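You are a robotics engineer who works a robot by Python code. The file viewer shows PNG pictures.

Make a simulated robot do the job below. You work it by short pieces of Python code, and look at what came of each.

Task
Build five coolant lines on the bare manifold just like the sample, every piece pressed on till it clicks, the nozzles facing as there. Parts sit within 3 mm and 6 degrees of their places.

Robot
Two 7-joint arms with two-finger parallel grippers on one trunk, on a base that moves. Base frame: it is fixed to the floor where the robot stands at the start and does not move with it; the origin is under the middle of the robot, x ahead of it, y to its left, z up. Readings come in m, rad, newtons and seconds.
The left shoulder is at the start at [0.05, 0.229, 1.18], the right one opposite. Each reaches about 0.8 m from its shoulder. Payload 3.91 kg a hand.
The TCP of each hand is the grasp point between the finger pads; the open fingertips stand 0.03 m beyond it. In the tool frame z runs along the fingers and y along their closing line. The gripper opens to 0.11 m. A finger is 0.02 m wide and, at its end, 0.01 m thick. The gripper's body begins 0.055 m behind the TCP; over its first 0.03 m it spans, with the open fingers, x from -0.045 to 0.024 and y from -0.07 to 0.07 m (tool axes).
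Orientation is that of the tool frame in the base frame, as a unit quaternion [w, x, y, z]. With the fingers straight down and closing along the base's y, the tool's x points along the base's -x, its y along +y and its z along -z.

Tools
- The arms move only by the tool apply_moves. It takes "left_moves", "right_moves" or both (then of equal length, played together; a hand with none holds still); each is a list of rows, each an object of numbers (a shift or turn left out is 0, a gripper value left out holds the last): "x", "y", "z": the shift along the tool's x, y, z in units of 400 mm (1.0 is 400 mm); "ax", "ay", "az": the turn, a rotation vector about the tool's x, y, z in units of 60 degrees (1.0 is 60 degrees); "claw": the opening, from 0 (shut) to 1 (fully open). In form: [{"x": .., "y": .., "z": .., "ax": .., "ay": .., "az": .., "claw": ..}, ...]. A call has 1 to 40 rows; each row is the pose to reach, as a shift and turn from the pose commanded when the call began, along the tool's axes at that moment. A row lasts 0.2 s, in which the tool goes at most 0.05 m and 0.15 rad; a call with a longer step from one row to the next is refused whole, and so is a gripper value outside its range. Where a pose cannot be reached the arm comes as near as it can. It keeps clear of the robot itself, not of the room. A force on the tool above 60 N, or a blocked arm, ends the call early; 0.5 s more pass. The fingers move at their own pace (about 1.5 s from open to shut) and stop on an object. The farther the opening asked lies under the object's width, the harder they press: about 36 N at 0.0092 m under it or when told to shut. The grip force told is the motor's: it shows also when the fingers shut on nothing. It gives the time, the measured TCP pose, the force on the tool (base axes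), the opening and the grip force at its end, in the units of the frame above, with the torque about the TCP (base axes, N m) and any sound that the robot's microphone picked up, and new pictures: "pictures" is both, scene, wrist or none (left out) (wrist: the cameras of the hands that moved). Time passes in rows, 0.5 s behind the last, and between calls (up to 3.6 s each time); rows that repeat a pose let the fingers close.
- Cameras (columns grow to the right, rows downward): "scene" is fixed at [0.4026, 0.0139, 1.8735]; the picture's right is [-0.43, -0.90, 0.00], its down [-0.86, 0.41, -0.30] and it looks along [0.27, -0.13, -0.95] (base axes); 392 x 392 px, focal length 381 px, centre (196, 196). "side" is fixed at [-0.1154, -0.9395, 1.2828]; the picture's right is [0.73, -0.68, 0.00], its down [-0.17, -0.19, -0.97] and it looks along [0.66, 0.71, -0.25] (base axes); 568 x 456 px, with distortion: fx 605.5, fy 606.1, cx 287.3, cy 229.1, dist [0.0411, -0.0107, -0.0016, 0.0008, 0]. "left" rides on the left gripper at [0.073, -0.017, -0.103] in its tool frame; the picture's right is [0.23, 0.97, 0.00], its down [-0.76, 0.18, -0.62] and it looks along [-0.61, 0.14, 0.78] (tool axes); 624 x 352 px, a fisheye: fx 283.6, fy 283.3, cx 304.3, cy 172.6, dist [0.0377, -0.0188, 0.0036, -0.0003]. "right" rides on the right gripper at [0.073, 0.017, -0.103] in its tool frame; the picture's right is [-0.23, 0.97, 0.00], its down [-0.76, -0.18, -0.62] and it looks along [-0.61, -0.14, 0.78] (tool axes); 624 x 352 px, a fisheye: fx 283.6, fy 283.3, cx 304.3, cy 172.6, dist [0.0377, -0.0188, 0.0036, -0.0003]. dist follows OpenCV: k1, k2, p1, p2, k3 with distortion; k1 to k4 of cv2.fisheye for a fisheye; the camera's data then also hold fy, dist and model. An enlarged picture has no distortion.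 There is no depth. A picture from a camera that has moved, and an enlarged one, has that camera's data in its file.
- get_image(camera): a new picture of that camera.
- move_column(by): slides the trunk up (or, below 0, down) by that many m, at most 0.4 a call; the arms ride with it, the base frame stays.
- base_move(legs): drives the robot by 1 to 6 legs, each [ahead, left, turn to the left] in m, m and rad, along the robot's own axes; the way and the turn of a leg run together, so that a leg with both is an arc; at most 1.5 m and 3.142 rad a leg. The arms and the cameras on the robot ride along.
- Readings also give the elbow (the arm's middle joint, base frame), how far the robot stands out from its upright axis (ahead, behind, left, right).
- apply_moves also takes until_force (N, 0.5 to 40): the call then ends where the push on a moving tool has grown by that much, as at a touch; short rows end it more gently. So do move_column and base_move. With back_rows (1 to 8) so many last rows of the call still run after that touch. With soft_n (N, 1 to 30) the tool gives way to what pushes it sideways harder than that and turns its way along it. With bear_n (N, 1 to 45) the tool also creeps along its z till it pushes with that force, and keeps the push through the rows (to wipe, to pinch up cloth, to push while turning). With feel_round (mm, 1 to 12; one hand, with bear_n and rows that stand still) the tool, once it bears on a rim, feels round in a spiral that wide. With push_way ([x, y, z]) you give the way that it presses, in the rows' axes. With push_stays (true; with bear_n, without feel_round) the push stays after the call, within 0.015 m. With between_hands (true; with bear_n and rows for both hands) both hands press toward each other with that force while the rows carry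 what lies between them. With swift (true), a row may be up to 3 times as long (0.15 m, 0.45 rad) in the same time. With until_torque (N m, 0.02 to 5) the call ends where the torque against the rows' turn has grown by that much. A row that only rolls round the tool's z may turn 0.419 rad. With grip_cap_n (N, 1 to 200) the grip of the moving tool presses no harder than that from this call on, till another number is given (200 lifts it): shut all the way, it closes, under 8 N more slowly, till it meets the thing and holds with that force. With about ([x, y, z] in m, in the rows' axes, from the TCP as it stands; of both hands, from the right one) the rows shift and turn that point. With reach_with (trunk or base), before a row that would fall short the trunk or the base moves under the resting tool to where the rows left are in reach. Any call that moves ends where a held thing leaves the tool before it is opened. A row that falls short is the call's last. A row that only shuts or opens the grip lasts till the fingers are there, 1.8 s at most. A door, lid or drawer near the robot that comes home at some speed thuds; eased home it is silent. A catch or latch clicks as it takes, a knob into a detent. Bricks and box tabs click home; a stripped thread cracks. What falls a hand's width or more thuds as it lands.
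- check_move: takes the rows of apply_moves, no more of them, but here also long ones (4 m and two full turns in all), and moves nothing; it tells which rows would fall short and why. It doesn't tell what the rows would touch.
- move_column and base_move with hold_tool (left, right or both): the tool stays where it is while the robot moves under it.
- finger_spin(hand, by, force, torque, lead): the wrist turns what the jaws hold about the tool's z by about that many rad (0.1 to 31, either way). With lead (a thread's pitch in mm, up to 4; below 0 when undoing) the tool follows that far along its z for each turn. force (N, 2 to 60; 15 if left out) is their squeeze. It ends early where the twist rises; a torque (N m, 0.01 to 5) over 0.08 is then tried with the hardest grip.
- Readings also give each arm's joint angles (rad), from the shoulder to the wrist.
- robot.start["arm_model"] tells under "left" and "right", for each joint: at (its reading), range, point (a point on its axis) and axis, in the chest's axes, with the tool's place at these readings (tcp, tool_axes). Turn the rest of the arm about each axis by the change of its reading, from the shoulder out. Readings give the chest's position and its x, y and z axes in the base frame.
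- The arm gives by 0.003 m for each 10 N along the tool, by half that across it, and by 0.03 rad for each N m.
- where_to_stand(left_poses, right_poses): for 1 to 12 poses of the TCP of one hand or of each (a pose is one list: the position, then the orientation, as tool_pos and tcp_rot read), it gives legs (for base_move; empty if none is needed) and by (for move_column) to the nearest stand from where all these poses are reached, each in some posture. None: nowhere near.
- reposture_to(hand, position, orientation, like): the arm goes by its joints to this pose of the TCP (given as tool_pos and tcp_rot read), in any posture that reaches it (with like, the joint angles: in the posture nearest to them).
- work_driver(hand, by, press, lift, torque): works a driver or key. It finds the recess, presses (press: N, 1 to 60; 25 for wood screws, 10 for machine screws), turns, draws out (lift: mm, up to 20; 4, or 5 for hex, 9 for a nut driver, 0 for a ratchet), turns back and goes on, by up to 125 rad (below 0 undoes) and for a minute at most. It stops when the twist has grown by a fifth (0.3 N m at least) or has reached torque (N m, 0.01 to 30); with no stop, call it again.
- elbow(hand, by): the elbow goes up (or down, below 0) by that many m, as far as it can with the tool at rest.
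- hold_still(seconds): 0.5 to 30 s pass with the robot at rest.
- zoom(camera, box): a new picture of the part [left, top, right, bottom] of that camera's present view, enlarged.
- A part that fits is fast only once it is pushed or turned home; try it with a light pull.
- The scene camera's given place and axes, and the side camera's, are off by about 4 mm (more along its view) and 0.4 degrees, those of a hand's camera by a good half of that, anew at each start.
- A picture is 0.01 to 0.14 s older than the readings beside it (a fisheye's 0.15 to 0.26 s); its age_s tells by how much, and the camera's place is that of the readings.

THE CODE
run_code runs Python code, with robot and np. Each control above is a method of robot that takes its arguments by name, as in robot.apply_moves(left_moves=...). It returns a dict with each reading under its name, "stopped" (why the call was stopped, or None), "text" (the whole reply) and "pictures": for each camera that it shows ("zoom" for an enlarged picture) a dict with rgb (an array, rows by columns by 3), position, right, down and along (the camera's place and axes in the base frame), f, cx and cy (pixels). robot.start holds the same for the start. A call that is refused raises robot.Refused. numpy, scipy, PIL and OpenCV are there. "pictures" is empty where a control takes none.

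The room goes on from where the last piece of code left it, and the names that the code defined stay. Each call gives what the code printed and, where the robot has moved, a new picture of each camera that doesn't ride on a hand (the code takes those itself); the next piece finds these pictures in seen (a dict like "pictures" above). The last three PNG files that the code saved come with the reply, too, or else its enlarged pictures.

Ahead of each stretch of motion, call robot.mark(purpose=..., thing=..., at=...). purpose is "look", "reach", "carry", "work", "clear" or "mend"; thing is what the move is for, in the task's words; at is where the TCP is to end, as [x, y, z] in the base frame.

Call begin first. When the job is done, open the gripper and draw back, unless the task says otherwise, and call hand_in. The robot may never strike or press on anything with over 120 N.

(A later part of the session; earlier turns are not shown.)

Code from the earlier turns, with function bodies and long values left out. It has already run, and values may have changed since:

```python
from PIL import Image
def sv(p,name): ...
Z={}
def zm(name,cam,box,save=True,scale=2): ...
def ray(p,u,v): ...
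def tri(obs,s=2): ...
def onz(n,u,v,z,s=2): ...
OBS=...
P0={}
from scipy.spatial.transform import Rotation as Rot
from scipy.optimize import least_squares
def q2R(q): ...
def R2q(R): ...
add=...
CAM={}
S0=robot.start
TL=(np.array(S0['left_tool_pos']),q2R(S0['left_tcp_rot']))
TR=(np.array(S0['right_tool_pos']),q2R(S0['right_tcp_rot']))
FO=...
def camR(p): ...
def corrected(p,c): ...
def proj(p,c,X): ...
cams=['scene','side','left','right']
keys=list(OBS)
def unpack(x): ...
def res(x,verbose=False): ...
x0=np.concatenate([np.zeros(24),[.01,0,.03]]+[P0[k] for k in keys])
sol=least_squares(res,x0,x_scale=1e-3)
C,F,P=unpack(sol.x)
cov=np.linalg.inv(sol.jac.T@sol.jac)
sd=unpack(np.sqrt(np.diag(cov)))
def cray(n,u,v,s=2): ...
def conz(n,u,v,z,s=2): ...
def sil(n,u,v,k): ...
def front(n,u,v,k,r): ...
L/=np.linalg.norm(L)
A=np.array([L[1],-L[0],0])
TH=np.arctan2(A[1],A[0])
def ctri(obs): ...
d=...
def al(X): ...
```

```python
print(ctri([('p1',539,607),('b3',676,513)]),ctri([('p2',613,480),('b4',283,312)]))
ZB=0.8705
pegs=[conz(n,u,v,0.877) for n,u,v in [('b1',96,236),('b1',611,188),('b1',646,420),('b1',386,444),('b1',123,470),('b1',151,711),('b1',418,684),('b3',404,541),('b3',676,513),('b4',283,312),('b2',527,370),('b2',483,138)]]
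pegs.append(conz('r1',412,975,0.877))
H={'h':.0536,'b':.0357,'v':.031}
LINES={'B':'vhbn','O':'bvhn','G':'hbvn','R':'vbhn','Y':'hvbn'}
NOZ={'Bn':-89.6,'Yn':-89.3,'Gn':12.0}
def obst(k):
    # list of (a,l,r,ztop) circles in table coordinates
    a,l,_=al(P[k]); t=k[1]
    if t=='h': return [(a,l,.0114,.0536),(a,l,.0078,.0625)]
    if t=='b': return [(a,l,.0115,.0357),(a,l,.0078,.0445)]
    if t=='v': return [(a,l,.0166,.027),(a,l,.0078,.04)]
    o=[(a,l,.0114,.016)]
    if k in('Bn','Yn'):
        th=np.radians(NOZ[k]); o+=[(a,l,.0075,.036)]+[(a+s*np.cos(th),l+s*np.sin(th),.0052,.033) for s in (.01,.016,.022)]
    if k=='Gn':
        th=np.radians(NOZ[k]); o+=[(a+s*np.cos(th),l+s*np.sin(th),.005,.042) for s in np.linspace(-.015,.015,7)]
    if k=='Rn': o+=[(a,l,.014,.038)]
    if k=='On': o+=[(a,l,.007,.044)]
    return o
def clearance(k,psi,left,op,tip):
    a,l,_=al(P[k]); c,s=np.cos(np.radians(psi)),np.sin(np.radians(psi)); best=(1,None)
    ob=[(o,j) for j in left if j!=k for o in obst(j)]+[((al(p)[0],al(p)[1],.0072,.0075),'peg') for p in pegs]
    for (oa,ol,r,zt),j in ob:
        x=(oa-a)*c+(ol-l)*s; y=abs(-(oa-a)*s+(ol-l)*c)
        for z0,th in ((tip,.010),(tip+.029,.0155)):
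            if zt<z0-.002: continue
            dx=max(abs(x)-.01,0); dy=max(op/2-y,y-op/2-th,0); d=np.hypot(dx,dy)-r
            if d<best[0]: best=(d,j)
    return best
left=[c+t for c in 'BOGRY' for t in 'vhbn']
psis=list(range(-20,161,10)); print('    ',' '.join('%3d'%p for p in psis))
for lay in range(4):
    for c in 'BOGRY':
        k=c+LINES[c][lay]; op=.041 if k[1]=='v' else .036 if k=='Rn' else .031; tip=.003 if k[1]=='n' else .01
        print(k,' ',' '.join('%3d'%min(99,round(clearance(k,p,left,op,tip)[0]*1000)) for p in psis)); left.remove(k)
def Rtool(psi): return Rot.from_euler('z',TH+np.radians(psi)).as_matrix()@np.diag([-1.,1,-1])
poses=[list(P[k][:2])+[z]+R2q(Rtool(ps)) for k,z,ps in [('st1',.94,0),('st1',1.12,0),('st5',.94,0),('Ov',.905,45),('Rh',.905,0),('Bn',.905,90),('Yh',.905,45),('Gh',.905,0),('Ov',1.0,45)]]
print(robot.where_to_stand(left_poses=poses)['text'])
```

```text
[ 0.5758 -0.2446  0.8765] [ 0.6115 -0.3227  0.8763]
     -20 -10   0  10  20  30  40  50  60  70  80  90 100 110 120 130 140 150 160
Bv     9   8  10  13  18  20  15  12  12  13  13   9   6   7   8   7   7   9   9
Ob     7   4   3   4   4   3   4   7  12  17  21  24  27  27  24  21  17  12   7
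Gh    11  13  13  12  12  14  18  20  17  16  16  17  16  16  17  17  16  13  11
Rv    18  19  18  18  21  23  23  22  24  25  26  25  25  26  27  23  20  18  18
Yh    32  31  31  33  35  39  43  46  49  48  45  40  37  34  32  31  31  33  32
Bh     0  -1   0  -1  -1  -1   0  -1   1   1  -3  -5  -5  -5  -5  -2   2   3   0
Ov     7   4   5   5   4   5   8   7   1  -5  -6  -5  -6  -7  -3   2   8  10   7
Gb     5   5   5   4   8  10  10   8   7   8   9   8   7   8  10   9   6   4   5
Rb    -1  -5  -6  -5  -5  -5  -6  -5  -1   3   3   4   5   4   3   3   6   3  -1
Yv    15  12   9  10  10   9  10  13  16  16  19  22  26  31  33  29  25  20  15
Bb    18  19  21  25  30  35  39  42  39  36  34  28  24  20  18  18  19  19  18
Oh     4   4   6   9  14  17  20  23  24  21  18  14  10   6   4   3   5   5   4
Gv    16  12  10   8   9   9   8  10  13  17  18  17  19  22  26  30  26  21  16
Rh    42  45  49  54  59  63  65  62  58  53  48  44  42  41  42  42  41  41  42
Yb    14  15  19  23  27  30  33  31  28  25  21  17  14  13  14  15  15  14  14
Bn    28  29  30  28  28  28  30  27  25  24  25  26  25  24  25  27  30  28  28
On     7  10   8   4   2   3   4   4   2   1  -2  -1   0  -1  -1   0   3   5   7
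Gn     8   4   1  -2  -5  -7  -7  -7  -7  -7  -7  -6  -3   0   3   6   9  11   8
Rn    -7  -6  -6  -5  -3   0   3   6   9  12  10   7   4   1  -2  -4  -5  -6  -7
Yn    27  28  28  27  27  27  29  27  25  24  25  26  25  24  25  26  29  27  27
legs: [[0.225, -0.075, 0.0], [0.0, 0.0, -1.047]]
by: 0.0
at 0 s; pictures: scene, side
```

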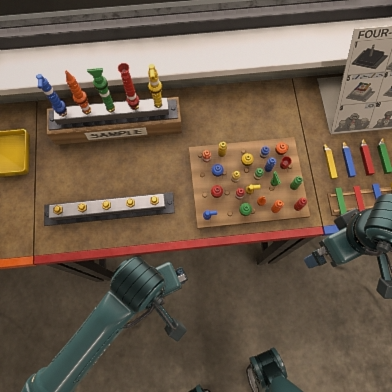

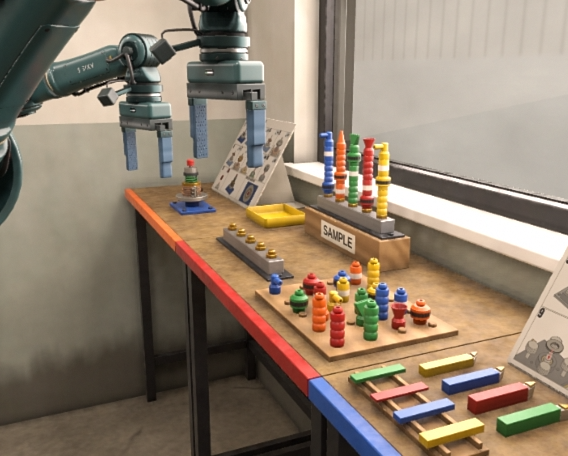

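```python
import itertools
def opn(k): return .041 if k[1]=='v' else .036 if k=='Rn' else .031
left=[c+t for c in 'BOGRY' for t in 'vhbn']
order=['Bv','Ob','Gh','Rv','Yh', 'Yv','Gb','Bh','Ov','Rb', 'Bb','Oh','Gv','Rh','Yb','Bn','Yn','Gn','On','Rn']
print('        ',' '.join('%3d'%p for p in psis))
for k in order:
    for tip in {'h':(.012,.02,.028),'b':(.009,.015),'v':(.009,),'n':(.003,)}[k[1]]:
        print(k,tip,'%-2s'%'',' '.join('%3d'%min(99,round(clearance(k,p,left,opn(k),tip)[0]*1000)) for p in psis))
    left.remove(k)
AM=S0['arm_model']['left']
def fk(q,AM=AM):
    R=np.eye(3);t=np.zeros(3);pts=[]
    for i in range(7):
        ax=np.array(AM['axis'][i]);ax=ax/np.linalg.norm(ax);p=np.array(AM['point'][i])
        pts.append(R@p+t)
        Ri=Rot.from_rotvec(ax*(q[i]-AM['at'][i])).as_matrix(); t=t+R@(p-Ri@p); R=R@Ri
    return R@np.array(AM['tcp'])+t,R@np.array(AM['tool_axes']).T,pts
rng=np.array(AM['range'])
def ik(p,R,q0):
    f=lambda q:(lambda o:np.concatenate([(o[0]-p)*1000,Rot.from_matrix(o[1]@R.T).as_rotvec()*300,(q-q0)*1.0]))(fk(q))
    s=least_squares(f,q0,bounds=(rng[:,0]+.02,rng[:,1]-.02)); return s.x,np.linalg.norm(s.fun[:6])
ba,bl=0.245,-0.13
for k,z,ps in [('st1',.94,0),('st1',1.12,0),('st1',.94,60),('st5',.94,0),('st5',1.1,0),('Ov',.905,45),('Ov',1.0,45),('Rh',.905,0),('Rh',.905,45),('Bn',.905,90),('Yh',.905,45),('Gn',.905,-15),('Rb',.905,140)]:
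    a,l,_=al(P[k]); q,e=ik(np.array([a-ba,l-bl,z-1.1788]),Rot.from_euler('z',np.radians(ps)).as_matrix()@np.diag([-1.,1,-1]),np.array(AM['at']))
    print(k,z,ps,q.round(2),round(e,2),(fk(q)[2][3]+[ba,bl,1.1788]).round(2))
```

```text
-20 -10   0  10  20  30  40  50  60  70  80  90 100 110 120 130 140 150 160
Bv 0.009     -6  -7  -6  -6  -4  -1   2   5   9  12  13   9   6   6   2  -1  -4  -5  -6
Ob 0.009     -7  -7  -6  -3   0   3   4   7  11   7   4   1  -2  -5  -7  -7  -7  -7  -7
Ob 0.015      7   4   3   4   4   3   4   7  12  17  21  24  27  27  24  21  17  12   7
Gh 0.012     11  13  13  12  12  14  18  20  17  16  16  17  16  16  17  17  16  13  11
Gh 0.02     17  18  19  17  17  18  20  20  17  16  16  17  16  16  17  21  19  17  17
Gh 0.028     17  18  19  17  17  18  20  23  21  19  20  21  20  19  21  22  19  17  17
Rv 0.009     -7  -7  -7  -7  -6  -2   3   7  10  14  18  19  15  11   7   4   0  -4  -7
Yh 0.012     32  31  31  33  35  39  43  46  49  48  45  40  37  34  32  31  31  33  32
Yh 0.02     32  31  31  33  35  39  43  46  49  48  45  40  37  34  32  31  31  33  32
Yh 0.028     32  31  31  33  35  39  43  46  49  48  45  40  37  34  32  31  31  33  32
Yv 0.009     13  12   9  10   7   3   0  -4  -7  -7  -7  -7  -7  -5  -4   1   5   9  13
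Gb 0.009      2   1  -1  -4  -4  -3  -4  -5  -2   3   8   8   7   4   1   1   2   3   2
Gb 0.015      5   4  -1  -4  -4  -3  -4  -5  -2   3   8   8   7   8  11  10   6   4   5
Bh 0.012      4   4   6   6   4   4   6   9   5   1  -3  -5  -5  -5  -5  -2   2   6   4
Bh 0.02      4   4   6   6   4   4   6   9   5   1  -3  -2  -1  -1  -2  -2   2   6   4
Bh 0.028      4   4   6   6   4   4   6   9   5   1  -3  -2  -1  -1  -2  -2   2   6   4
Ov 0.009      1  -3  -6  -7  -7  -7  -7  -7  -5  -5  -6  -5  -6  -7  -3   2   5   3   1
Rb 0.009     -1  -5  -6  -7  -6  -7  -7  -5  -1   3   3   4   5   4   3   2   0   1  -1
Rb 0.015     -1  -5  -6  -5  -5  -5  -6  -5  -1   3   3   4   5   4   3   3   6   3  -1
Bb 0.009      7   4   1  -1  -3  -5  -6  -7  -7  -7  -6  -5  -4  -1   1   4   6   9   7
Bb 0.015     23  23  25  27  31  35  39  42  39  36  34  30  26  24  23  24  25  25  23
Oh 0.012      4   4   6   9  14  17  20  23  24  21  18  14  10   6   4   3   5   5   4
Oh 0.02      9   9  10  14  18  20  23  27  28  25  22  18  14  11   9   9  10  10   9
Oh 0.028      9   9  10  14  18  22  25  28  28  25  22  18  14  11   9   9  10  10   9
Gv 0.009     -7  -7  -7  -7  -5  -2   2   5   9  12  16  13  10   6   3  -1  -5  -7  -7
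Rh 0.012     42  45  49  54  59  63  65  62  58  53  48  44  42  41  42  42  41  41  42
Rh 0.02     47  48  51  55  59  63  65  62  58  54  50  48  46  46  47  48  47  46  47
Rh 0.028     47  48  51  55  59  63  65  62  58  54  50  48  46  46  47  48  47  46  47
Yb 0.009      0   0   4   5   6   7   7   5   6   9  13  10   6   2   0   1   2   1   0
Yb 0.015     14  15  19  23  27  30  33  31  28  25  21  17  14  13  14  15  15  14  14
Bn 0.003     28  29  30  28  28  28  30  27  25  24  25  26  25  24  25  27  30  28  28
Yn 0.003      7  10  14  18  21  24  25  22  19  16  11   8   6   5   6   6   5   5   7
Gn 0.003      8   4   1  -2  -5  -7  -7  -7  -7  -7  -7  -6  -3   0   3   6   9  11   8
On 0.003     15  12   8   4   2   3   4   4   2   2   5  10  14  17  19  23  21  18  15
Rn 0.003     -7  -6  -6  -5  -3   0   3   6   9  12  10   7   4   1  -2  -4  -5  -6  -7
st1 0.94 0 [ 1.98  1.38 -2.24  1.43 -1.57  1.3  -2.98] 64.19 [0.37 0.4  1.2 ]
st1 1.12 0 [ 2.15  1.36 -1.88  1.38 -1.57  1.82 -2.98] 75.41 [0.37 0.4  1.22]
st1 0.94 60 [ 1.44  1.33 -1.57  1.12 -1.54  1.45 -2.31] 0.0 [0.39 0.4  1.17]
st5 0.94 0 [ 1.45  1.21 -1.58  1.83 -1.64  1.46 -2.51] 0.01 [0.42 0.38 1.16]
st5 1.1 0 [ 1.7   1.17 -1.37  1.78 -1.45  1.87 -2.51] 0.0 [0.43 0.38 1.2 ]
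Ov 0.905 45 [ 1.41  0.03 -1.59  0.96 -1.69  1.46 -1.41] 0.0 [0.6  0.09 1.13]
Ov 1.0 45 [ 1.57  0.04 -1.53  1.01 -1.6   1.61 -1.39] 0.0 [0.61 0.09 1.18]
Rh 0.905 0 [ 1.37  0.18 -1.63  1.72 -1.78  1.51 -1.6 ] 0.0 [0.6  0.14 1.12]
Rh 0.905 45 [ 1.32  0.19 -1.57  1.72 -1.82  1.56 -0.82] 0.01 [0.59 0.14 1.1 ]
Bn 0.905 90 [ 1.28  0.98 -1.53  2.09 -1.81  1.48 -0.46] 0.01 [0.48 0.35 1.13]
Yh 0.905 45 [ 1.4   0.46 -1.56  1.23 -1.69  1.46 -1.58] 0.0 [0.58 0.22 1.13]
Gn 0.905 -15 [ 1.41  0.29 -1.62  1.55 -1.73  1.47 -2.13] 0.0 [0.59 0.17 1.13]
Rb 0.905 140 [ 1.2   0.62 -1.38  1.84 -1.87  1.62  0.49] 0.01 [0.54 0.26 1.09]
at 0 s; pictures: none, as the robot has not moved
```

```python
tb=0.255*A-0.13*L; x0_,y0_,h0=S0['robot x, y, heading']
dth=TH-h0; d=np.array([[np.cos(h0),np.sin(h0)],[-np.sin(h0),np.cos(h0)]])@(tb[:2]-[x0_,y0_])
V=np.array([[np.sin(dth),-(1-np.cos(dth))],[1-np.cos(dth),np.sin(dth)]])/dth
leg=list(np.linalg.solve(V,d))+[dth]; print(tb,leg)
end=tb+0.4756*A+0.0677*L+[0,0,1.1228]
robot.mark(purpose='reach',thing='the pieces on the board',at=[float(v) for v in end])
r=robot.base_move(legs=[[float(v) for v in leg]]); print(r['text'])
```

```text
[ 0.1969 -0.2078  0.    ] [np.float64(0.23231468587131954), np.float64(-0.17165385192833954), np.float64(-0.33985318710037105)]
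clock: 2.2
left_tool_pos: [0.6669, -0.2983, 1.1239]
left_tcp_rot: [0.001, 0.17, 0.985, -0.001]
left_wrist_force: [-0.4, 0.6, 0.1]
left_moment: [0.02, 0.0, 0.0]
left_grip_width: 0.11
left_grip_force: 0.1
left_joint angles: [1.744, 0.379, -1.388, 1.497, -1.422, 1.827, -1.988]
left_elbow: [0.6267, -0.0131, 1.2351]
right_tool_pos: [0.4747, -0.5986, 1.1912]
right_tcp_rot: [0.001, 0.17, 0.985, 0.0]
right_wrist_force: [-0.9, -0.3, -0.2]
right_moment: [-0.04, 0.0, -0.03]
right_grip_width: 0.1098
right_grip_force: 0.1
right_joint angles: [-0.333, 2.36, 0.599, 1.841, -0.827, 1.494, -2.529]
right_elbow: [0.1836, -0.667, 1.3878]
trunk travel left (down, up): [-0.4, 0.103]
robot x, y, heading: [0.1961, -0.2065, -0.34]
stands out: [0.52, 0.295, 0.391, 0.513]
chest position: [0.1949, -0.2042, 1.1796]
chest axes: [[0.9426, -0.3338, 0.0006], [0.3338, 0.9426, -0.0008], [-0.0003, 0.0009, 1.0]]
at 2 s; pictures: scene, side
```

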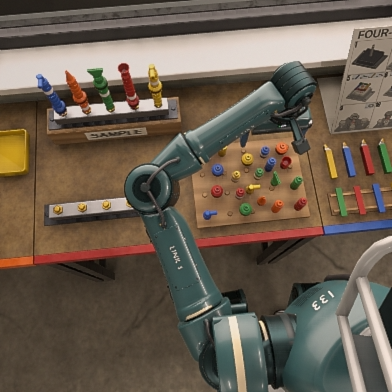

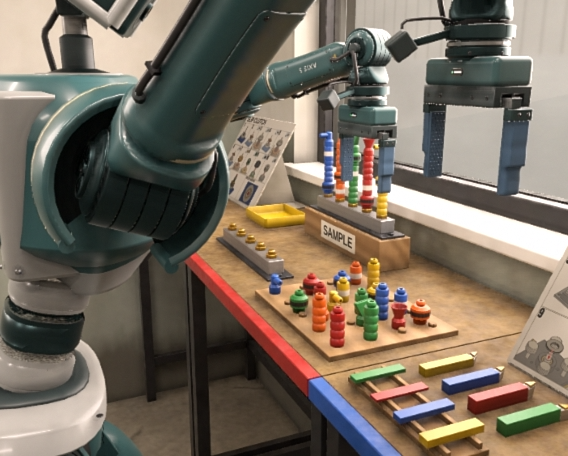

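```python
from scipy.ndimage import map_coordinates, gaussian_filter
from scipy.optimize import minimize
from PIL import ImageDraw
LAST=r
def fishproj(p,X):
    Y=(np.asarray(X)-p['position'])@camR(p); rr=np.hypot(Y[...,0],Y[...,1]); th=np.arctan2(rr,Y[...,2]); k=p['dist']
    td=th*(1+k[0]*th**2+k[1]*th**4+k[2]*th**6+k[3]*th**8)
    return np.stack([p['cx']+p['f']*td*Y[...,0]/rr,p['cy']+p['fy']*td*Y[...,1]/rr],-1)
def handzoom(name,pts,margin=12,minsize=60,cam='left'):
    p=robot.get_image(camera=cam)['pictures'][cam]; uv=fishproj(p,np.array(pts)); lo=uv.min(0)-margin; hi=uv.max(0)+margin
    c=(lo+hi)/2; h=max((hi-lo).max(),minsize)/2
    box=[int(max(0,c[0]-h)),int(max(0,c[1]-h)),int(min(624,c[0]+h)),int(min(352,c[1]+h))]
    q=robot.zoom(camera=cam,box=box)['pictures']['zoom']; Z[name]=q; CAM[name]=cam; return q
ANG=np.linspace(0,2*np.pi,72,endpoint=False)
def circ(X,r,R=np.eye(3),ang=ANG): return np.asarray(X)+r*(np.outer(np.cos(ang),R[:,0])+np.outer(np.sin(ang),R[:,1]))
def overlay(name,circles,out=None,scale=2):
    p=Z[name]; im=Image.fromarray(p['rgb']); im=im.resize((int(im.width*scale),int(im.height*scale)),Image.BICUBIC); d=ImageDraw.Draw(im)
    for pts in circles:
        for u,v in proj(p,C[CAM[name]],pts)*scale: d.ellipse([u-.8,v-.8,u+.8,v+.8],fill=(0,255,255))
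    im.save((out or name)+'.png')
balls=[c+t for c in 'BOGRY' for t in 'vhb']
handzoom('c1',[P[k] for k in balls+['Bn']],margin=15)
overlay('c1',[circ(P[k],.006,ang=ANG[::3]) for k in balls])
print({kk:vv for kk,vv in Z['c1'].items() if kk!='rgb'})
```

```text
{'position': array([ 0.5923, -0.2906,  1.227 ]), 'right': array([ 0.1119,  0.9938, -0.0017]), 'down': array([ 0.7779, -0.0864,  0.6224]), 'along': array([ 0.6184, -0.0709, -0.7827]), 'f': 527.9, 'cx': 237.5, 'cy': 523.3, 'age_s': 0.235}
at 2 s; pictures: c1.png
```

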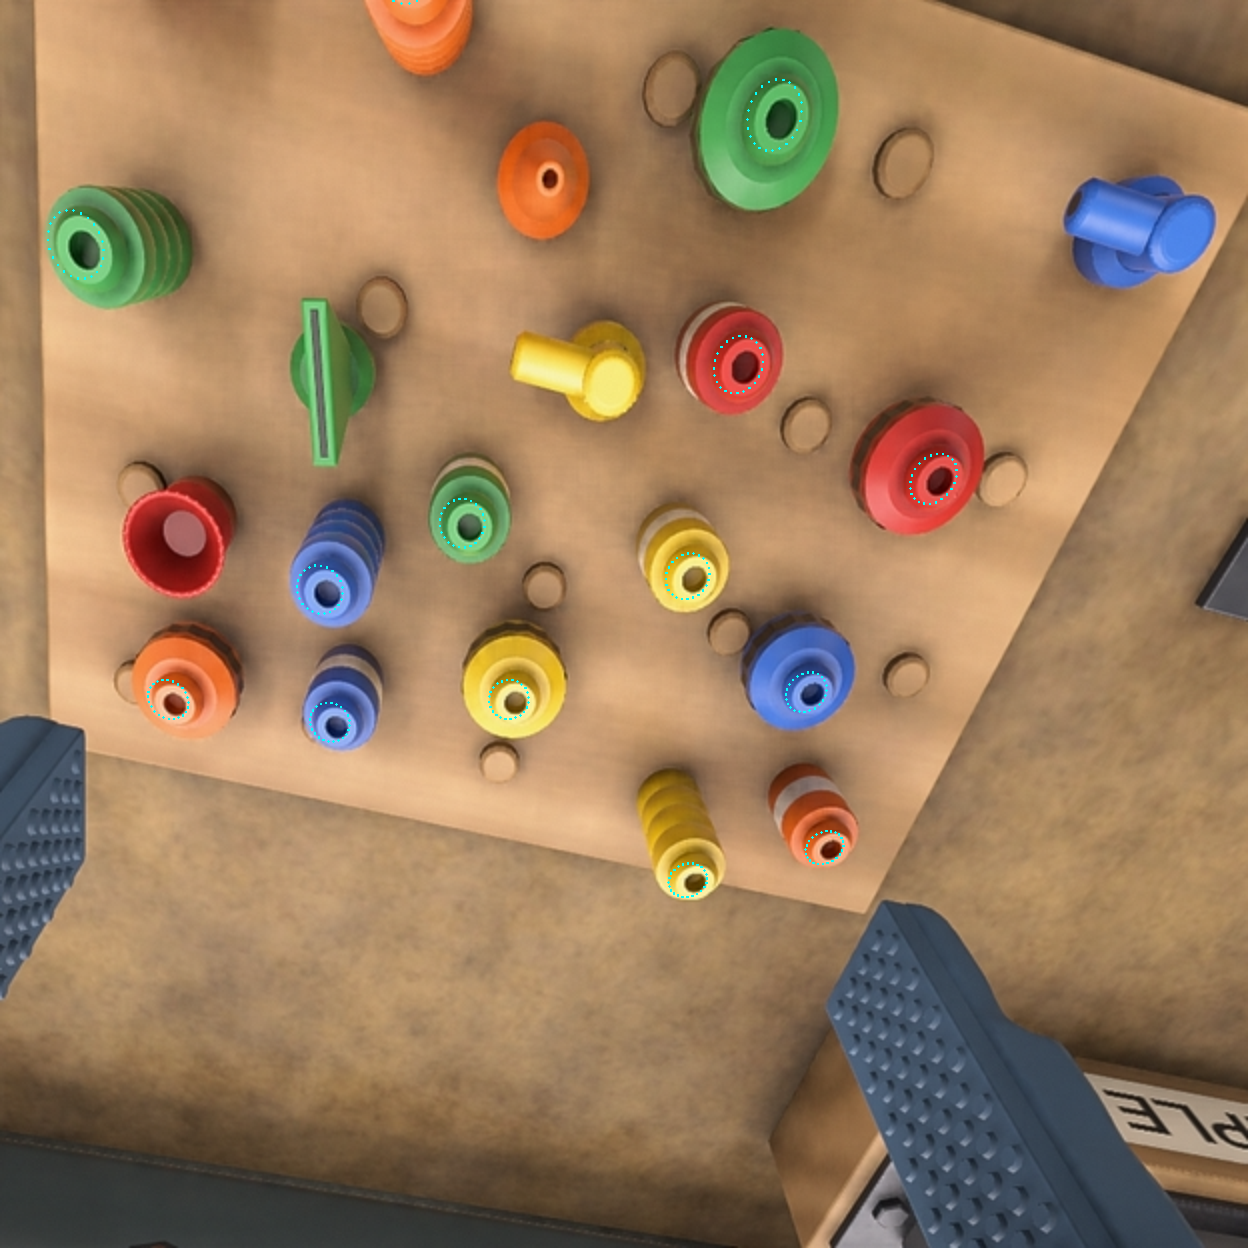

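```python
def edgescore(img,p,c,X,radii,R=np.eye(3),dr=.00025):
    s=0
    for rr in radii:
        a=proj(p,c,circ(X,rr-dr,R))-.5; b=proj(p,c,circ(X,rr+dr,R))-.5
        d=np.stack([map_coordinates(img[...,j],[a[:,1],a[:,0]],order=1,mode='nearest')-map_coordinates(img[...,j],[b[:,1],b[:,0]],order=1,mode='nearest') for j in range(3)],1)
        s+=np.sqrt(np.linalg.norm(d,axis=1)+2).mean()
    return s
def fitcirc(name,X,radii=(.0033,.006),search=.003,R=np.eye(3),step=.0004):
    p=Z[name];c=C[CAM[name]]; img=gaussian_filter(p['rgb'].astype(float),(.6,.6,0))
    dist=np.linalg.norm(X-p['position']); dr=max(.0002,0.9*dist/p['f'])
    f=lambda d:-edgescore(img,p,c,X+R[:,0]*d[0]+R[:,1]*d[1],radii,R,dr)
    g=np.arange(-search,search+1e-9,step); b=min(((f((i,j)),i,j) for i in g for j in g))
    s=minimize(lambda d:f(d/1000),np.array(b[1:])*1000,method='Nelder-Mead',options=dict(xatol=.005,fatol=1e-4,initial_simplex=np.array(b[1:])*1000+np.array([[0,0],[.2,0],[0,.2]])))
    return X+R[:,0]*s.x[0]/1000+R[:,1]*s.x[1]/1000,-s.fun
X,sc=fitcirc('r1',P['Oh']); img=Z['r1']['rgb'].astype(float)
print([(round(rr*1000,1),round(edgescore(img,Z['r1'],C['right'],X,[rr]),1)) for rr in np.arange(.0026,.0085,.0002)])
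handzoom('c2',[P[k] for k in ['Bv','Rv','Ob','Yh','Yb','Rb','Yv']],margin=12)
handzoom('c3',[P[k] for k in ['Gh','Gb','Bh','Bb','Ov','Yv']],margin=12)
def inside(n,X,m=15):
    u,v=proj(Z[n],C[CAM[n]],X); h,w=Z[n]['rgb'].shape[:2]; return m<u<w-m and m<v<h-m
for n in ['c1','c2','c3']:
    for k in balls:
        if inside(n,P[k],25):
            X,sc=fitcirc(n,P[k]); print(n,k,((X-P[k])*1000).round(2),round(sc,1))
```

```text
[(np.float64(2.6), np.float64(3.2)), (np.float64(2.8), np.float64(5.9)), (np.float64(3.0), np.float64(9.7)), (np.float64(3.2), np.float64(12.4)), (np.float64(3.4), np.float64(13.1)), (np.float64(3.6), np.float64(11.9)), (np.float64(3.8), np.float64(8.7)), (np.float64(4.0), np.float64(4.5)), (np.float64(4.2), np.float64(2.5)), (np.float64(4.4), np.float64(2.7)), (np.float64(4.6), np.float64(2.2)), (np.float64(4.8), np.float64(2.1)), (np.float64(5.0), np.float64(2.5)), (np.float64(5.2), np.float64(2.9)), (np.float64(5.4), np.float64(4.0)), (np.float64(5.6), np.float64(6.1)), (np.float64(5.8), np.float64(8.0)), (np.float64(6.0), np.float64(8.7)), (np.float64(6.2), np.float64(7.8)), (np.float64(6.4), np.float64(5.9)), (np.float64(6.6), np.float64(4.3)), (np.float64(6.8), np.float64(3.5)), (np.float64(7.0), np.float64(3.2)), (np.float64(7.2), np.float64(3.2)), (np.float64(7.4), np.float64(3.3)), (np.float64(7.6), np.float64(3.3)), (np.float64(7.8), np.float64(3.3)), (np.float64(8.0), np.float64(3.3)), (np.float64(8.2), np.float64(3.2)), (np.float64(8.4), np.float64(3.0))]
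c1 Bv [0.85 1.91 0.  ] 21.4
c1 Bh [1.25 1.8  0.  ] 21.7
c1 Bb [1.74 1.72 0.  ] 22.0
c1 Ov [1.66 1.56 0.  ] 22.5
c1 Ob [1.   2.19 0.  ] 22.2
c1 Gv [0.83 1.6  0.  ] 20.4
c1 Gh [1.14 1.61 0.  ] 22.1
c1 Gb [1.24 1.86 0.  ] 21.5
c1 Rv [0.79 1.82 0.  ] 19.0
c1 Rb [0.71 1.71 0.  ] 19.5
c1 Yv [1.17 1.92 0.  ] 22.2
c1 Yh [1.16 2.34 0.  ] 23.6
c1 Yb [1.   1.86 0.  ] 22.2
c2 Bv [0.74 1.88 0.  ] 20.9
c2 Ob [0.9  2.12 0.  ] 21.6
c2 Gb [1.16 1.84 0.  ] 20.9
c2 Rv [0.69 1.77 0.  ] 18.5
c2 Rb [0.67 1.68 0.  ] 19.2
c2 Yv [1.14 1.85 0.  ] 21.4
c2 Yh [1.07 2.26 0.  ] 23.0
c2 Yb [0.94 1.8  0.  ] 21.4
c3 Bh [1.2  1.69 0.  ] 19.6
c3 Bb [1.66 1.67 0.  ] 20.0
c3 Ov [1.56 1.44 0.  ] 20.8
c3 Gb [1.16 1.81 0.  ] 19.9
c3 Yv [1.12 1.82 0.  ] 20.3
at 2 s; pictures: 038_zoom.png, 040_zoom.png
```

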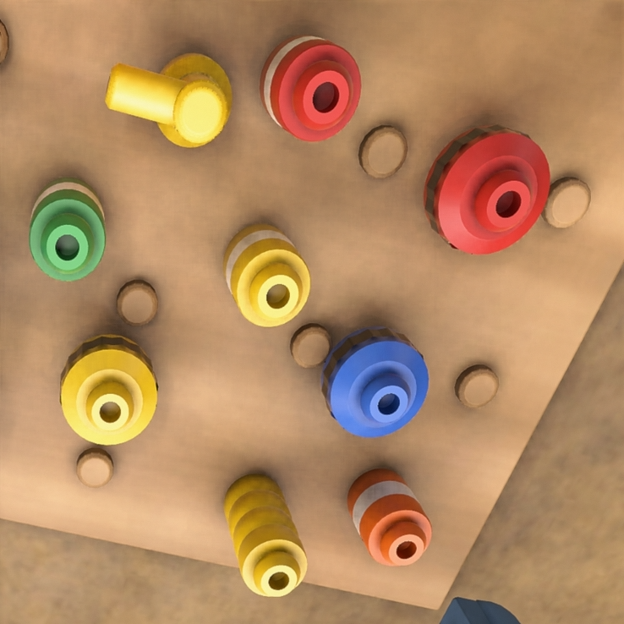

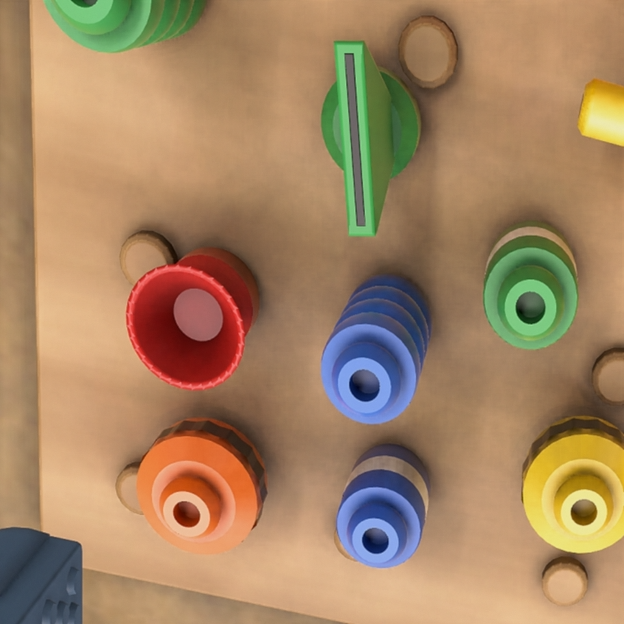

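```python
zm('g3','side',[322,122,416,198]); CAM['g3']='side'
zm('g4','side',[420,110,530,198]); CAM['g4']='side'
r=robot.check_move(left_moves=[{'z':0.0}]); print(r['text'])
```

```text
g3 5.97 times; it has an f, cx and cy of its own (453, 568, 3) 3616.7 -203.0 637.6
g4 5.17 times; it has an f, cx and cy of its own (453, 568, 3) 3127.6 -679.5 611.5
every row is in reach
at 2 s; pictures: scene, side, g3.png, g4.png
```

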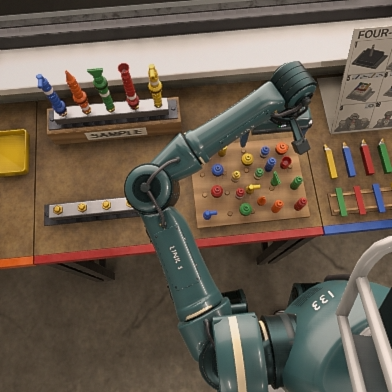

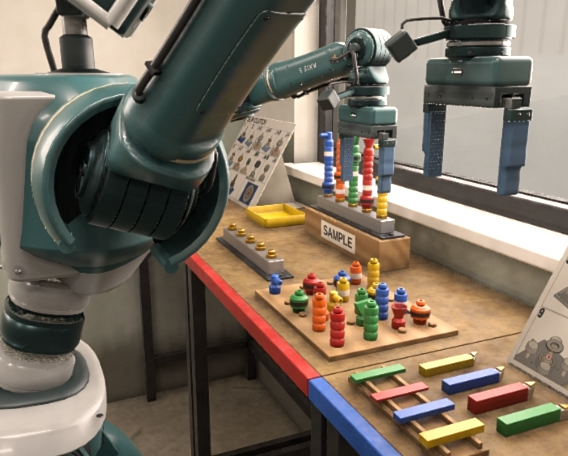

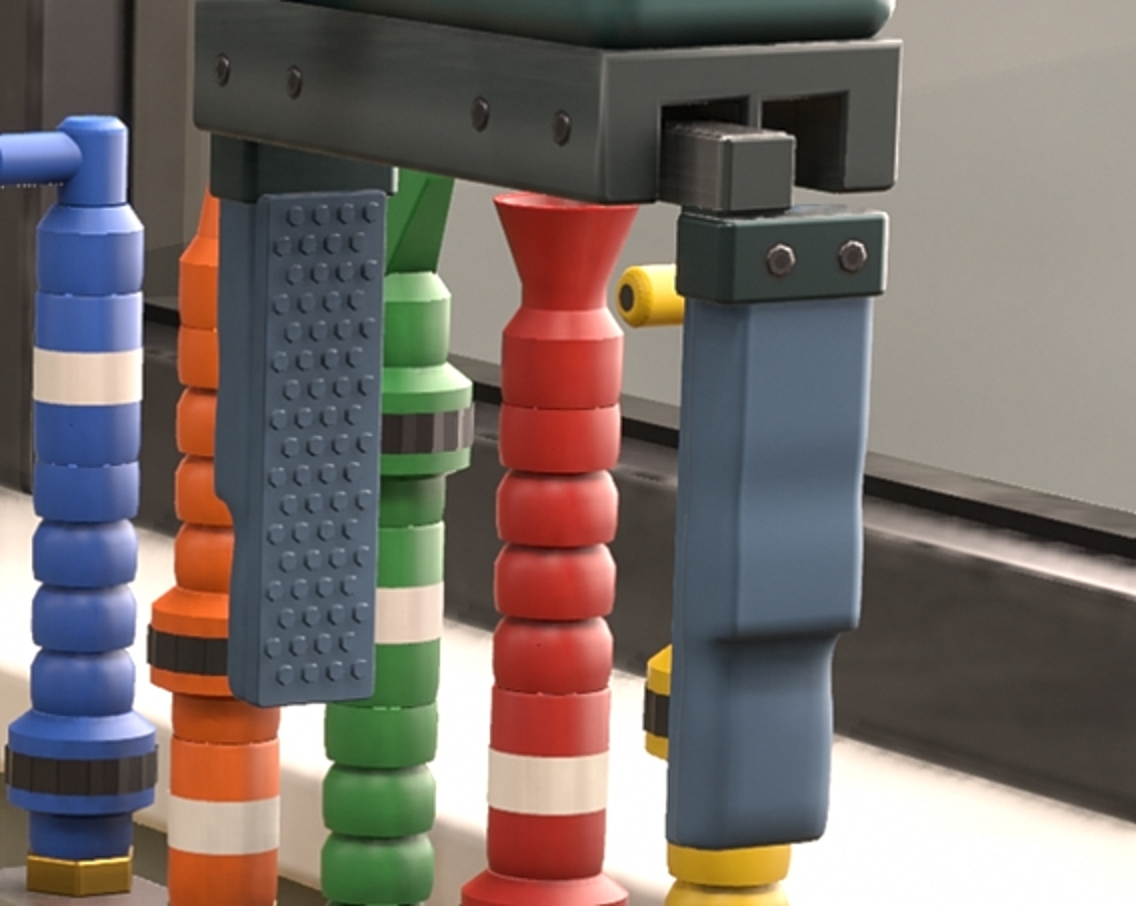

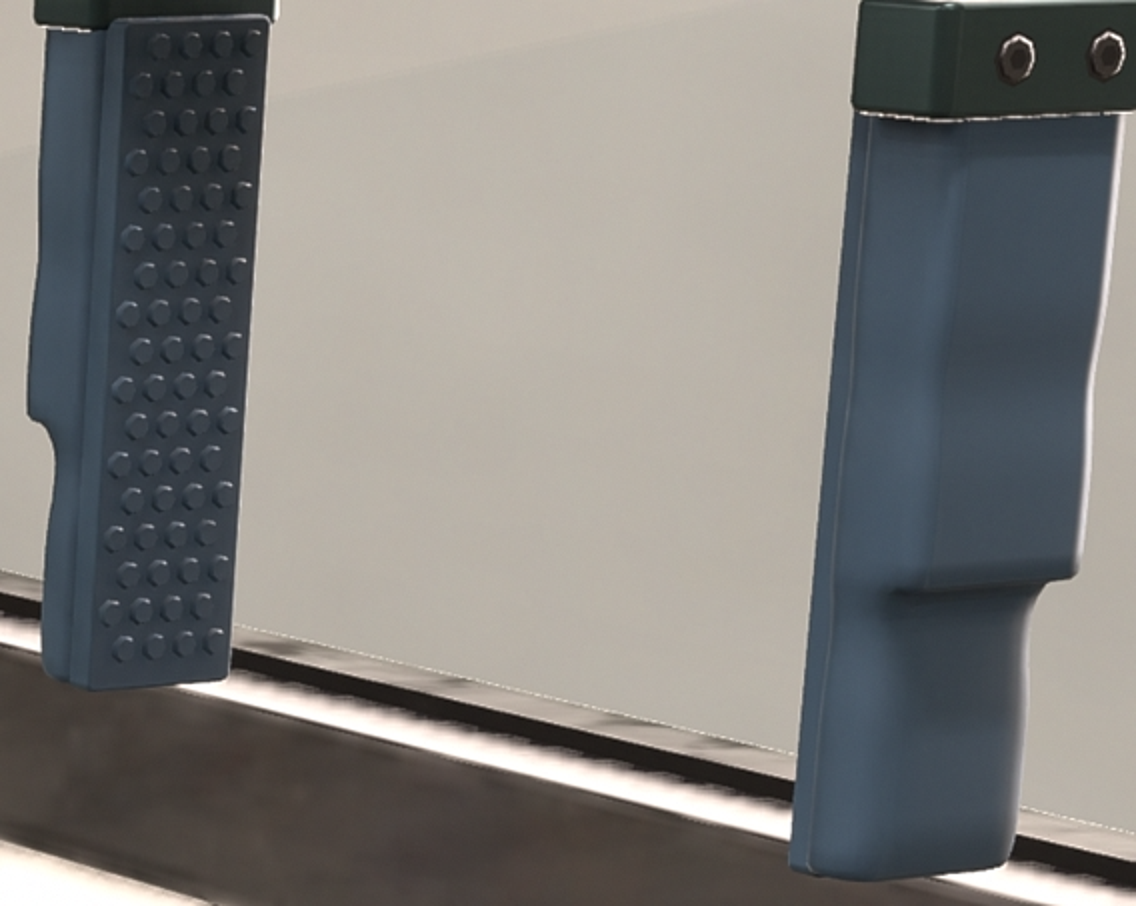

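```python
def orth(R): U,_,Vt=np.linalg.svd(R); return U@Vt
HC={}
for h,T in (('left',TL),('right',TR)):
    p=S0['pictures'][h]; HC[h]=(T[1].T@(p['position']-T[0]),T[1].T@orth(camR(p)))
def toolpose(p,h='left'):
    R=orth(camR(p))@HC[h][1].T; return np.array(p['position'])-R@HC[h][0],R
pl=robot.get_image(camera='left')['pictures']['left']; pr=robot.get_image(camera='right')['pictures']['right']
TL1=toolpose(pl); TR1=toolpose(pr,'right'); print(HC['left'][0],TL1[0],np.array(R2q(TL1[1])),TR1[0],toolpose(Z['c1'])[0],toolpose(Z['c3'])[0])
# refine ball observations
for k in balls:
    new=[]
    for n,u,v in OBS[k]:
        X,sc=fitcirc(n,conz(n,u,v,P[k][2]),search=.0004,radii=(.00335,.006)); uv=proj(Z[n],C[CAM[n]],X)*2
        new.append((n,*uv) if np.hypot(uv[0]-u,uv[1]-v)<2.5 else (n,u,v))
    OBS[k]=new
    for n in ['c1','c2','c3']:
        if inside(n,P[k],25):
            X,sc=fitcirc(n,P[k]+[.001,.0018,0],search=.0012,radii=(.00335,.006)); OBS[k].append((n,*(proj(Z[n],C['left'],X)*2)))
OBS['On'].append(('c1',550,178))
FO+=[('g3',256,707,TL1,1,1,.055),('g3',373,698,TL1,-1,1,.055),('g3',666,844,TL1,1,-1,.055),
     ('g4',88,693,TR1,1,1,.055),('g4',228,681,TR1,-1,1,.055),('g4',788,871,TR1,1,-1,.055)]
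def solve(verbose=True):
    global C,F,P,sol
    x0=np.concatenate([C[c] for c in cams]+[F]+[P[k] for k in keys])
    sol=least_squares(res,x0,x_scale=1e-3,loss='soft_l1',f_scale=1.5); C,F,P=unpack(sol.x); res(sol.x,verbose); print(sol.cost,len(sol.fun),F)
    for c in cams: print(c,C[c][:3]*1000,np.degrees(C[c][3:]))
Pold={k:v.copy() for k,v in P.items()}
solve()
for k in keys: print(k,P[k],((P[k]-Pold[k])*1000).round(2))
```

```text
[ 0.0741 -0.0169 -0.1038] [ 0.6679 -0.2994  1.1233] [ 0.0007  0.1689  0.9856 -0.0004] [ 0.474  -0.5996  1.1899] [ 0.6679 -0.2994  1.1233] [ 0.6679 -0.2994  1.1233]
Rv l2 [1.5998 2.816 ]
Rb l2 [-0.5829 -2.1486]
Yb l2 [-1.6438  2.64  ]
Bb l2 [1.0269 1.7327]
Rh b4 [-1.8973 -0.5413]
Rh l2 [-1.1942 -2.1082]
Bh l2 [0.7938 1.7437]
Yn r1 [0.9582 2.6046]
Gn r1 [0.3178 5.0263]
finger g1 [4.217  0.4451]
finger g1 [ 6.9498 -1.6418]
finger g1 [-1.8489 -0.951 ]
finger g2 [-9.3821 -1.9785]
finger g2 [-8.7074 -1.6307]
finger g2 [-19.0797  -3.3217]
finger lf1 [  2.5105 -10.8635]
finger lf1 [ 0.3264 -7.3874]
finger lf2 [1.8118 3.3734]
finger lf2 [2.4848 2.2778]
finger g3 [16.7668 -0.2473]
finger g3 [15.9989 -1.0583]
finger g3 [ 9.6266 -3.9189]
finger g4 [6.7145 4.2373]
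finger g4 [8.8207 4.1077]
finger g4 [2.5054 3.1758]
87.89756435724986 329 [0.0097 0.0001 0.0299]
scene [7.6253 0.8982 1.9813] [-0.2827 -0.2592 -0.3865]
side [4.9629 1.2048 6.4857] [ 0.1021 -0.1185  0.0961]
left [-1.9904 -0.3954  4.3915] [-0.1192 -0.016  -0.2554]
right [ 0.2945 -0.7042  2.8637] [-0.0735 -0.0758 -0.239 ]
st1 [0.7945 0.2266 0.9125] [-1.35  2.05 -0.04]
st2 [0.7734 0.1665 0.9126] [-1.04  1.87 -0.04]
st3 [0.7525 0.1063 0.9126] [-0.71  1.72 -0.05]
st4 [0.7314 0.046  0.9126] [-0.38  1.59 -0.05]
st5 [ 0.7106 -0.0141  0.9126] [-0.07  1.3  -0.04]
Bn [ 0.6186 -0.1262  0.9059] [ 0.62  0.97 -0.35]
Rv [ 0.6652 -0.1776  0.9095] [ 1.04  1.32 -0.49]
Gv [ 0.5872 -0.2246  0.9095] [ 1.44  1.03 -0.55]
Bv [ 0.7197 -0.2062  0.9095] [ 1.09  1.63 -0.52]
Yv [ 0.7127 -0.295   0.9094] [ 1.73  1.78 -0.54]
Ov [ 0.7021 -0.3975  0.9094] [ 2.43  1.7  -0.59]
Rb [ 0.6331 -0.2313  0.9144] [ 1.31  1.23 -0.47]
Yb [ 0.6817 -0.2429  0.9144] [ 1.47  1.51 -0.5 ]
Ob [ 0.7703 -0.197   0.9144] [ 1.14  2.03 -0.54]
Gb [ 0.6618 -0.3032  0.9144] [ 1.92  1.59 -0.62]
Bb [ 0.7125 -0.3493  0.9143] [ 2.38  1.75 -0.58]
Oh [ 0.5573 -0.3023  0.9322] [ 1.95  0.92 -0.74]
Rh [ 0.537  -0.3609  0.9321] [ 2.42  0.94 -0.78]
Gh [ 0.5931 -0.3808  0.9322] [ 2.35  1.22 -0.72]
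Bh [ 0.6699 -0.3417  0.9322] [ 2.11  1.53 -0.74]
Yh [ 0.7674 -0.2438  0.9322] [ 1.5   2.2  -0.73]
Yn [ 0.6338 -0.2636  0.9059] [ 1.55  1.25 -0.39]
Gn [ 0.6257 -0.337   0.9118] [ 2.21  1.3  -0.49]
Rn [ 0.6589 -0.3855  0.9076] [ 2.32  1.51 -0.67]
sB [1.0183 0.1119 1.1301] [-0.64  3.15 -0.3 ]
sO [0.9971 0.0516 1.1386] [-0.47  2.9  -0.23]
sR [ 0.9551 -0.0691  1.1326] [ 0.1   2.59 -0.3 ]
sY [ 0.9339 -0.1294  1.13  ] [ 0.4   2.46 -0.32]
sBtip [0.9936 0.1205 1.123 ] [-0.81  2.95 -0.18]
sYtip [ 0.9094 -0.1205  1.1227] [ 0.34  2.32 -0.33]
On [ 0.5918 -0.277   0.9138] [ 1.73  1.03 -0.84]
at 2 s; pictures: none, as the robot has not moved
```

```python
GRP={n:'L0' for n in ['l1','l2','lf1','lf2']}; GRP.update({n:'R0' for n in ['r1','r2']}); GRP.update({n:'L1' for n in ['c1','c2','c3']})
GT={'L0':TL,'R0':TR,'L1':TL1,'R1':TR1}
FO2=[(n,u,v,[g for g in GT if GT[g] is T][0],sx,sy,h) for n,u,v,T,sx,sy,h in FO]
G={g:np.zeros(6) for g in GT}; ODO=np.zeros(3)
SP,SR=.0007,.0015
def gtrue(g,G,ODO):
    p,R=GT[g]; p=p+G[g][:3]; R=Rot.from_rotvec(G[g][3:]).as_matrix()@R
    if g in('L0','R0'):
        Rz=Rot.from_rotvec([0,0,ODO[2]]).as_matrix(); p=Rz@p+[ODO[0],ODO[1],0]; R=Rz@R
    return p,R
def res2(x,verbose=False):
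    gs=list(GT); n0=27+3*len(keys); C,F,P=unpack(x[:n0]); ODO=x[n0:n0+3]; G={g:x[n0+3+6*i:n0+9+6*i] for i,g in enumerate(gs)}
    T={g:gtrue(g,G,ODO) for g in gs}; cache={}
    def pj(n,X):
        if n not in cache:
            o,R=corrected(Z[n],C[CAM[n]])
            if n in GRP:
                g=GRP[n]; M=T[g][1]@GT[g][1].T; o=T[g][0]+M@(o-GT[g][0]); R=M@R
            cache[n]=(o,R)
        o,R=cache[n]; Y=(X-o)@R; p=Z[n]; return 2*np.array([p['cx']+p['f']*Y[0]/Y[2],p['cy']+p['f']*Y[1]/Y[2]])
    r=[]
    for k in keys:
        for n,u,v in OBS[k]:
            e=pj(n,P[k])-[u,v]; r+=list(e/(.7 if k in balls else 1.5))
            if verbose and np.abs(e).max()>1.5: print(k,n,e)
    for n,u,v,g,sx,sy,h in FO2:
        e=pj(n,T[g][0]+T[g][1]@np.array([sx*F[0],sy*(h+F[1]),F[2]]))-[u,v]; r+=list(e/(2.0 if n[0]=='g' else 3))
        if verbose: print('finger',n,e)
    r+=[(F[0]-.01)/.0005,F[1]/.0005,(F[2]-.03)/.0003]
    for c in cams:
        s=1 if c in('scene','side') else .6
        r+=list(C[c][:3]/(np.array([.004,.004,.008])*s))+list(C[c][3:]/(.007*s))
    r+=list(ODO/[.005,.005,.01])
    for g in gs: r+=list(G[g][:3]/SP)+list(G[g][3:]/SR)
    for grp in (['st1','st2','st3','st4','st5'],[c+'v' for c in 'BOGRY'],[c+'b' for c in 'BOGRY'],[c+'h' for c in 'BOGRY'],['Bn','Yn'],['sB','sY']):
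        z=np.array([P[k][2] for k in grp]); r+=list((z-z.mean())/.0001)
    return np.array(r)
def solve2(verbose=True):
    global C,F,P,sol,G,ODO
    for g in GT: G.setdefault(g,np.zeros(6))
    x0=np.concatenate([C[c] for c in cams]+[F]+[P[k] for k in keys]+[ODO]+[G[g] for g in GT])
    sol=least_squares(res2,x0,x_scale=1e-3,loss='soft_l1',f_scale=2,max_nfev=30); n0=27+3*len(keys)
    C,F,P=unpack(sol.x[:n0]); ODO=sol.x[n0:n0+3]; G={g:sol.x[n0+3+6*i:n0+9+6*i] for i,g in enumerate(GT)}
    res2(sol.x,verbose); print(sol.cost,len(sol.fun),F,'odo',ODO*1000)
    sd=np.sqrt(np.diag(np.linalg.inv(sol.jac.T@sol.jac)))
    for i,c in enumerate(cams): print(c,C[c][:3]*1000,np.degrees(C[c][3:]),(sd[6*i:6*i+6]*1000).round(1))
    for g in G: print(g,(G[g]*1000).round(2))
solve2()
for k in keys: print(k,P[k],((P[k]-Pold[k])*1000).round(2))
```

```text
Bn r2 [1.7563 0.3919]
Rv l2 [1.1478 2.9494]
Yv l2 [ 0.1202 -1.953 ]
Ov c3 [ 1.5301 -0.823 ]
Rb l2 [-0.6766 -2.1101]
Yb l2 [-1.9081  2.4246]
Rh l2 [-0.7444 -2.4349]
Gh c1 [-0.883   1.6217]
Yn b3 [1.1787 1.5876]
Yn r1 [1.2096 2.5429]
Gn r1 [0.3547 4.9347]
finger g1 [-1.7222  0.4879]
finger g1 [ 0.5107 -1.4937]
finger g1 [-2.5422 -0.3114]
finger g2 [1.1111 0.2615]
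finger g2 [0.46   0.4458]
finger g2 [-1.6384 -0.7269]
finger lf1 [-0.866  -0.9656]
finger lf1 [ 0.3421 -0.5707]
finger lf2 [ 0.8867 -0.2699]
finger lf2 [ 4.0641 -2.0417]
finger g3 [10.6419  1.4369]
finger g3 [9.4612 0.2143]
finger g3 [ 6.6227 -1.4258]
finger g4 [0.1994 0.5127]
finger g4 [1.3056 0.3884]
finger g4 [-0.9182 -0.2378]
99.70334107508944 356 [0.0097 0.0004 0.03  ] odo [ 1.396  -0.0141  2.9482]
scene [4.0224 1.276  0.0431] [-0.1752 -0.0967 -0.1285] [2.  1.8 2.7 1.7 1.8 1.4]
side [0.9139 0.5371 3.4425] [0.0557 0.1466 0.1246] [1.7 0.7 3.1 0.5 1.5 0.7]
left [-1.2528 -0.7285  3.5491] [-0.254  -0.2927 -0.0571] [0.3 0.3 0.6 1.7 1.4 0.9]
right [ 0.1458 -2.3724  1.1611] [-0.1234 -0.365   0.0852] [1.3 0.7 1.  1.8 2.  1.7]
L0 [ 0.13  0.16 -0.29  0.42  1.71  0.08]
R0 [-0.1  -0.16 -0.19 -0.09 -0.32  0.1 ]
L1 [ 0.26 -0.28 -0.15 -1.1  -2.57 -0.29]
R1 [-0.24  0.38  0.76  0.31 -0.06  0.6 ]
st1 [0.7984 0.227  0.9114] [ 2.57  2.43 -1.17]
st2 [0.777  0.1668 0.9114] [ 2.56  2.21 -1.18]
st3 [0.7558 0.1066 0.9114] [ 2.57  2.01 -1.19]
st4 [0.7344 0.0462 0.9114] [ 2.59  1.81 -1.2 ]
st5 [ 0.7132 -0.0138  0.9114] [ 2.54  1.61 -1.19]
Bn [ 0.6203 -0.1261  0.905 ] [ 2.31  1.04 -1.25]
Rv [ 0.6668 -0.178   0.9087] [ 2.7   0.99 -1.31]
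Gv [ 0.5883 -0.2247  0.9087] [ 2.57  0.91 -1.35]
Bv [ 0.7215 -0.2069  0.9086] [ 2.85  0.95 -1.34]
Yv [ 0.7141 -0.296   0.9086] [ 3.06  0.81 -1.34]
Ov [ 0.7029 -0.3989  0.9086] [ 3.22  0.34 -1.36]
Rb [ 0.6344 -0.2317  0.9136] [ 2.56  0.9  -1.23]
Yb [ 0.6831 -0.2435  0.9136] [ 2.87  0.91 -1.27]
Ob [ 0.7724 -0.1979  0.9136] [ 3.2   1.16 -1.32]
Gb [ 0.6628 -0.3039  0.9136] [ 2.91  0.87 -1.35]
Bb [ 0.7135 -0.3505  0.9136] [ 3.42  0.56 -1.32]
Oh [ 0.5579 -0.3026  0.9316] [ 2.54  0.68 -1.36]
Rh [ 0.5372 -0.3613  0.9315] [ 2.69  0.58 -1.4 ]
Gh [ 0.5935 -0.3814  0.9316] [ 2.74  0.57 -1.31]
Bh [ 0.6707 -0.3426  0.9316] [ 2.89  0.65 -1.35]
Yh [ 0.7692 -0.2448  0.9315] [ 3.26  1.19 -1.36]
Yn [ 0.6349 -0.264   0.905 ] [ 2.68  0.8  -1.26]
Gn [ 0.6264 -0.3377  0.911 ] [ 2.92  0.61 -1.25]
Rn [ 0.6596 -0.3866  0.9069] [ 3.03  0.49 -1.36]
sB [1.0224 0.1111 1.1299] [ 3.45  2.42 -0.49]
sO [1.001  0.0508 1.1384] [ 3.37  2.12 -0.47]
sR [ 0.9582 -0.0701  1.1325] [ 3.25  1.58 -0.44]
sY [ 0.9367 -0.1305  1.1299] [ 3.22  1.33 -0.46]
sBtip [0.9977 0.12   1.1226] [ 3.31  2.4  -0.54]
sYtip [ 0.9121 -0.1215  1.1226] [ 3.08  1.33 -0.46]
On [ 0.5926 -0.2772  0.9131] [ 2.59  0.75 -1.56]
at 2 s; pictures: none, as the robot has not moved
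```

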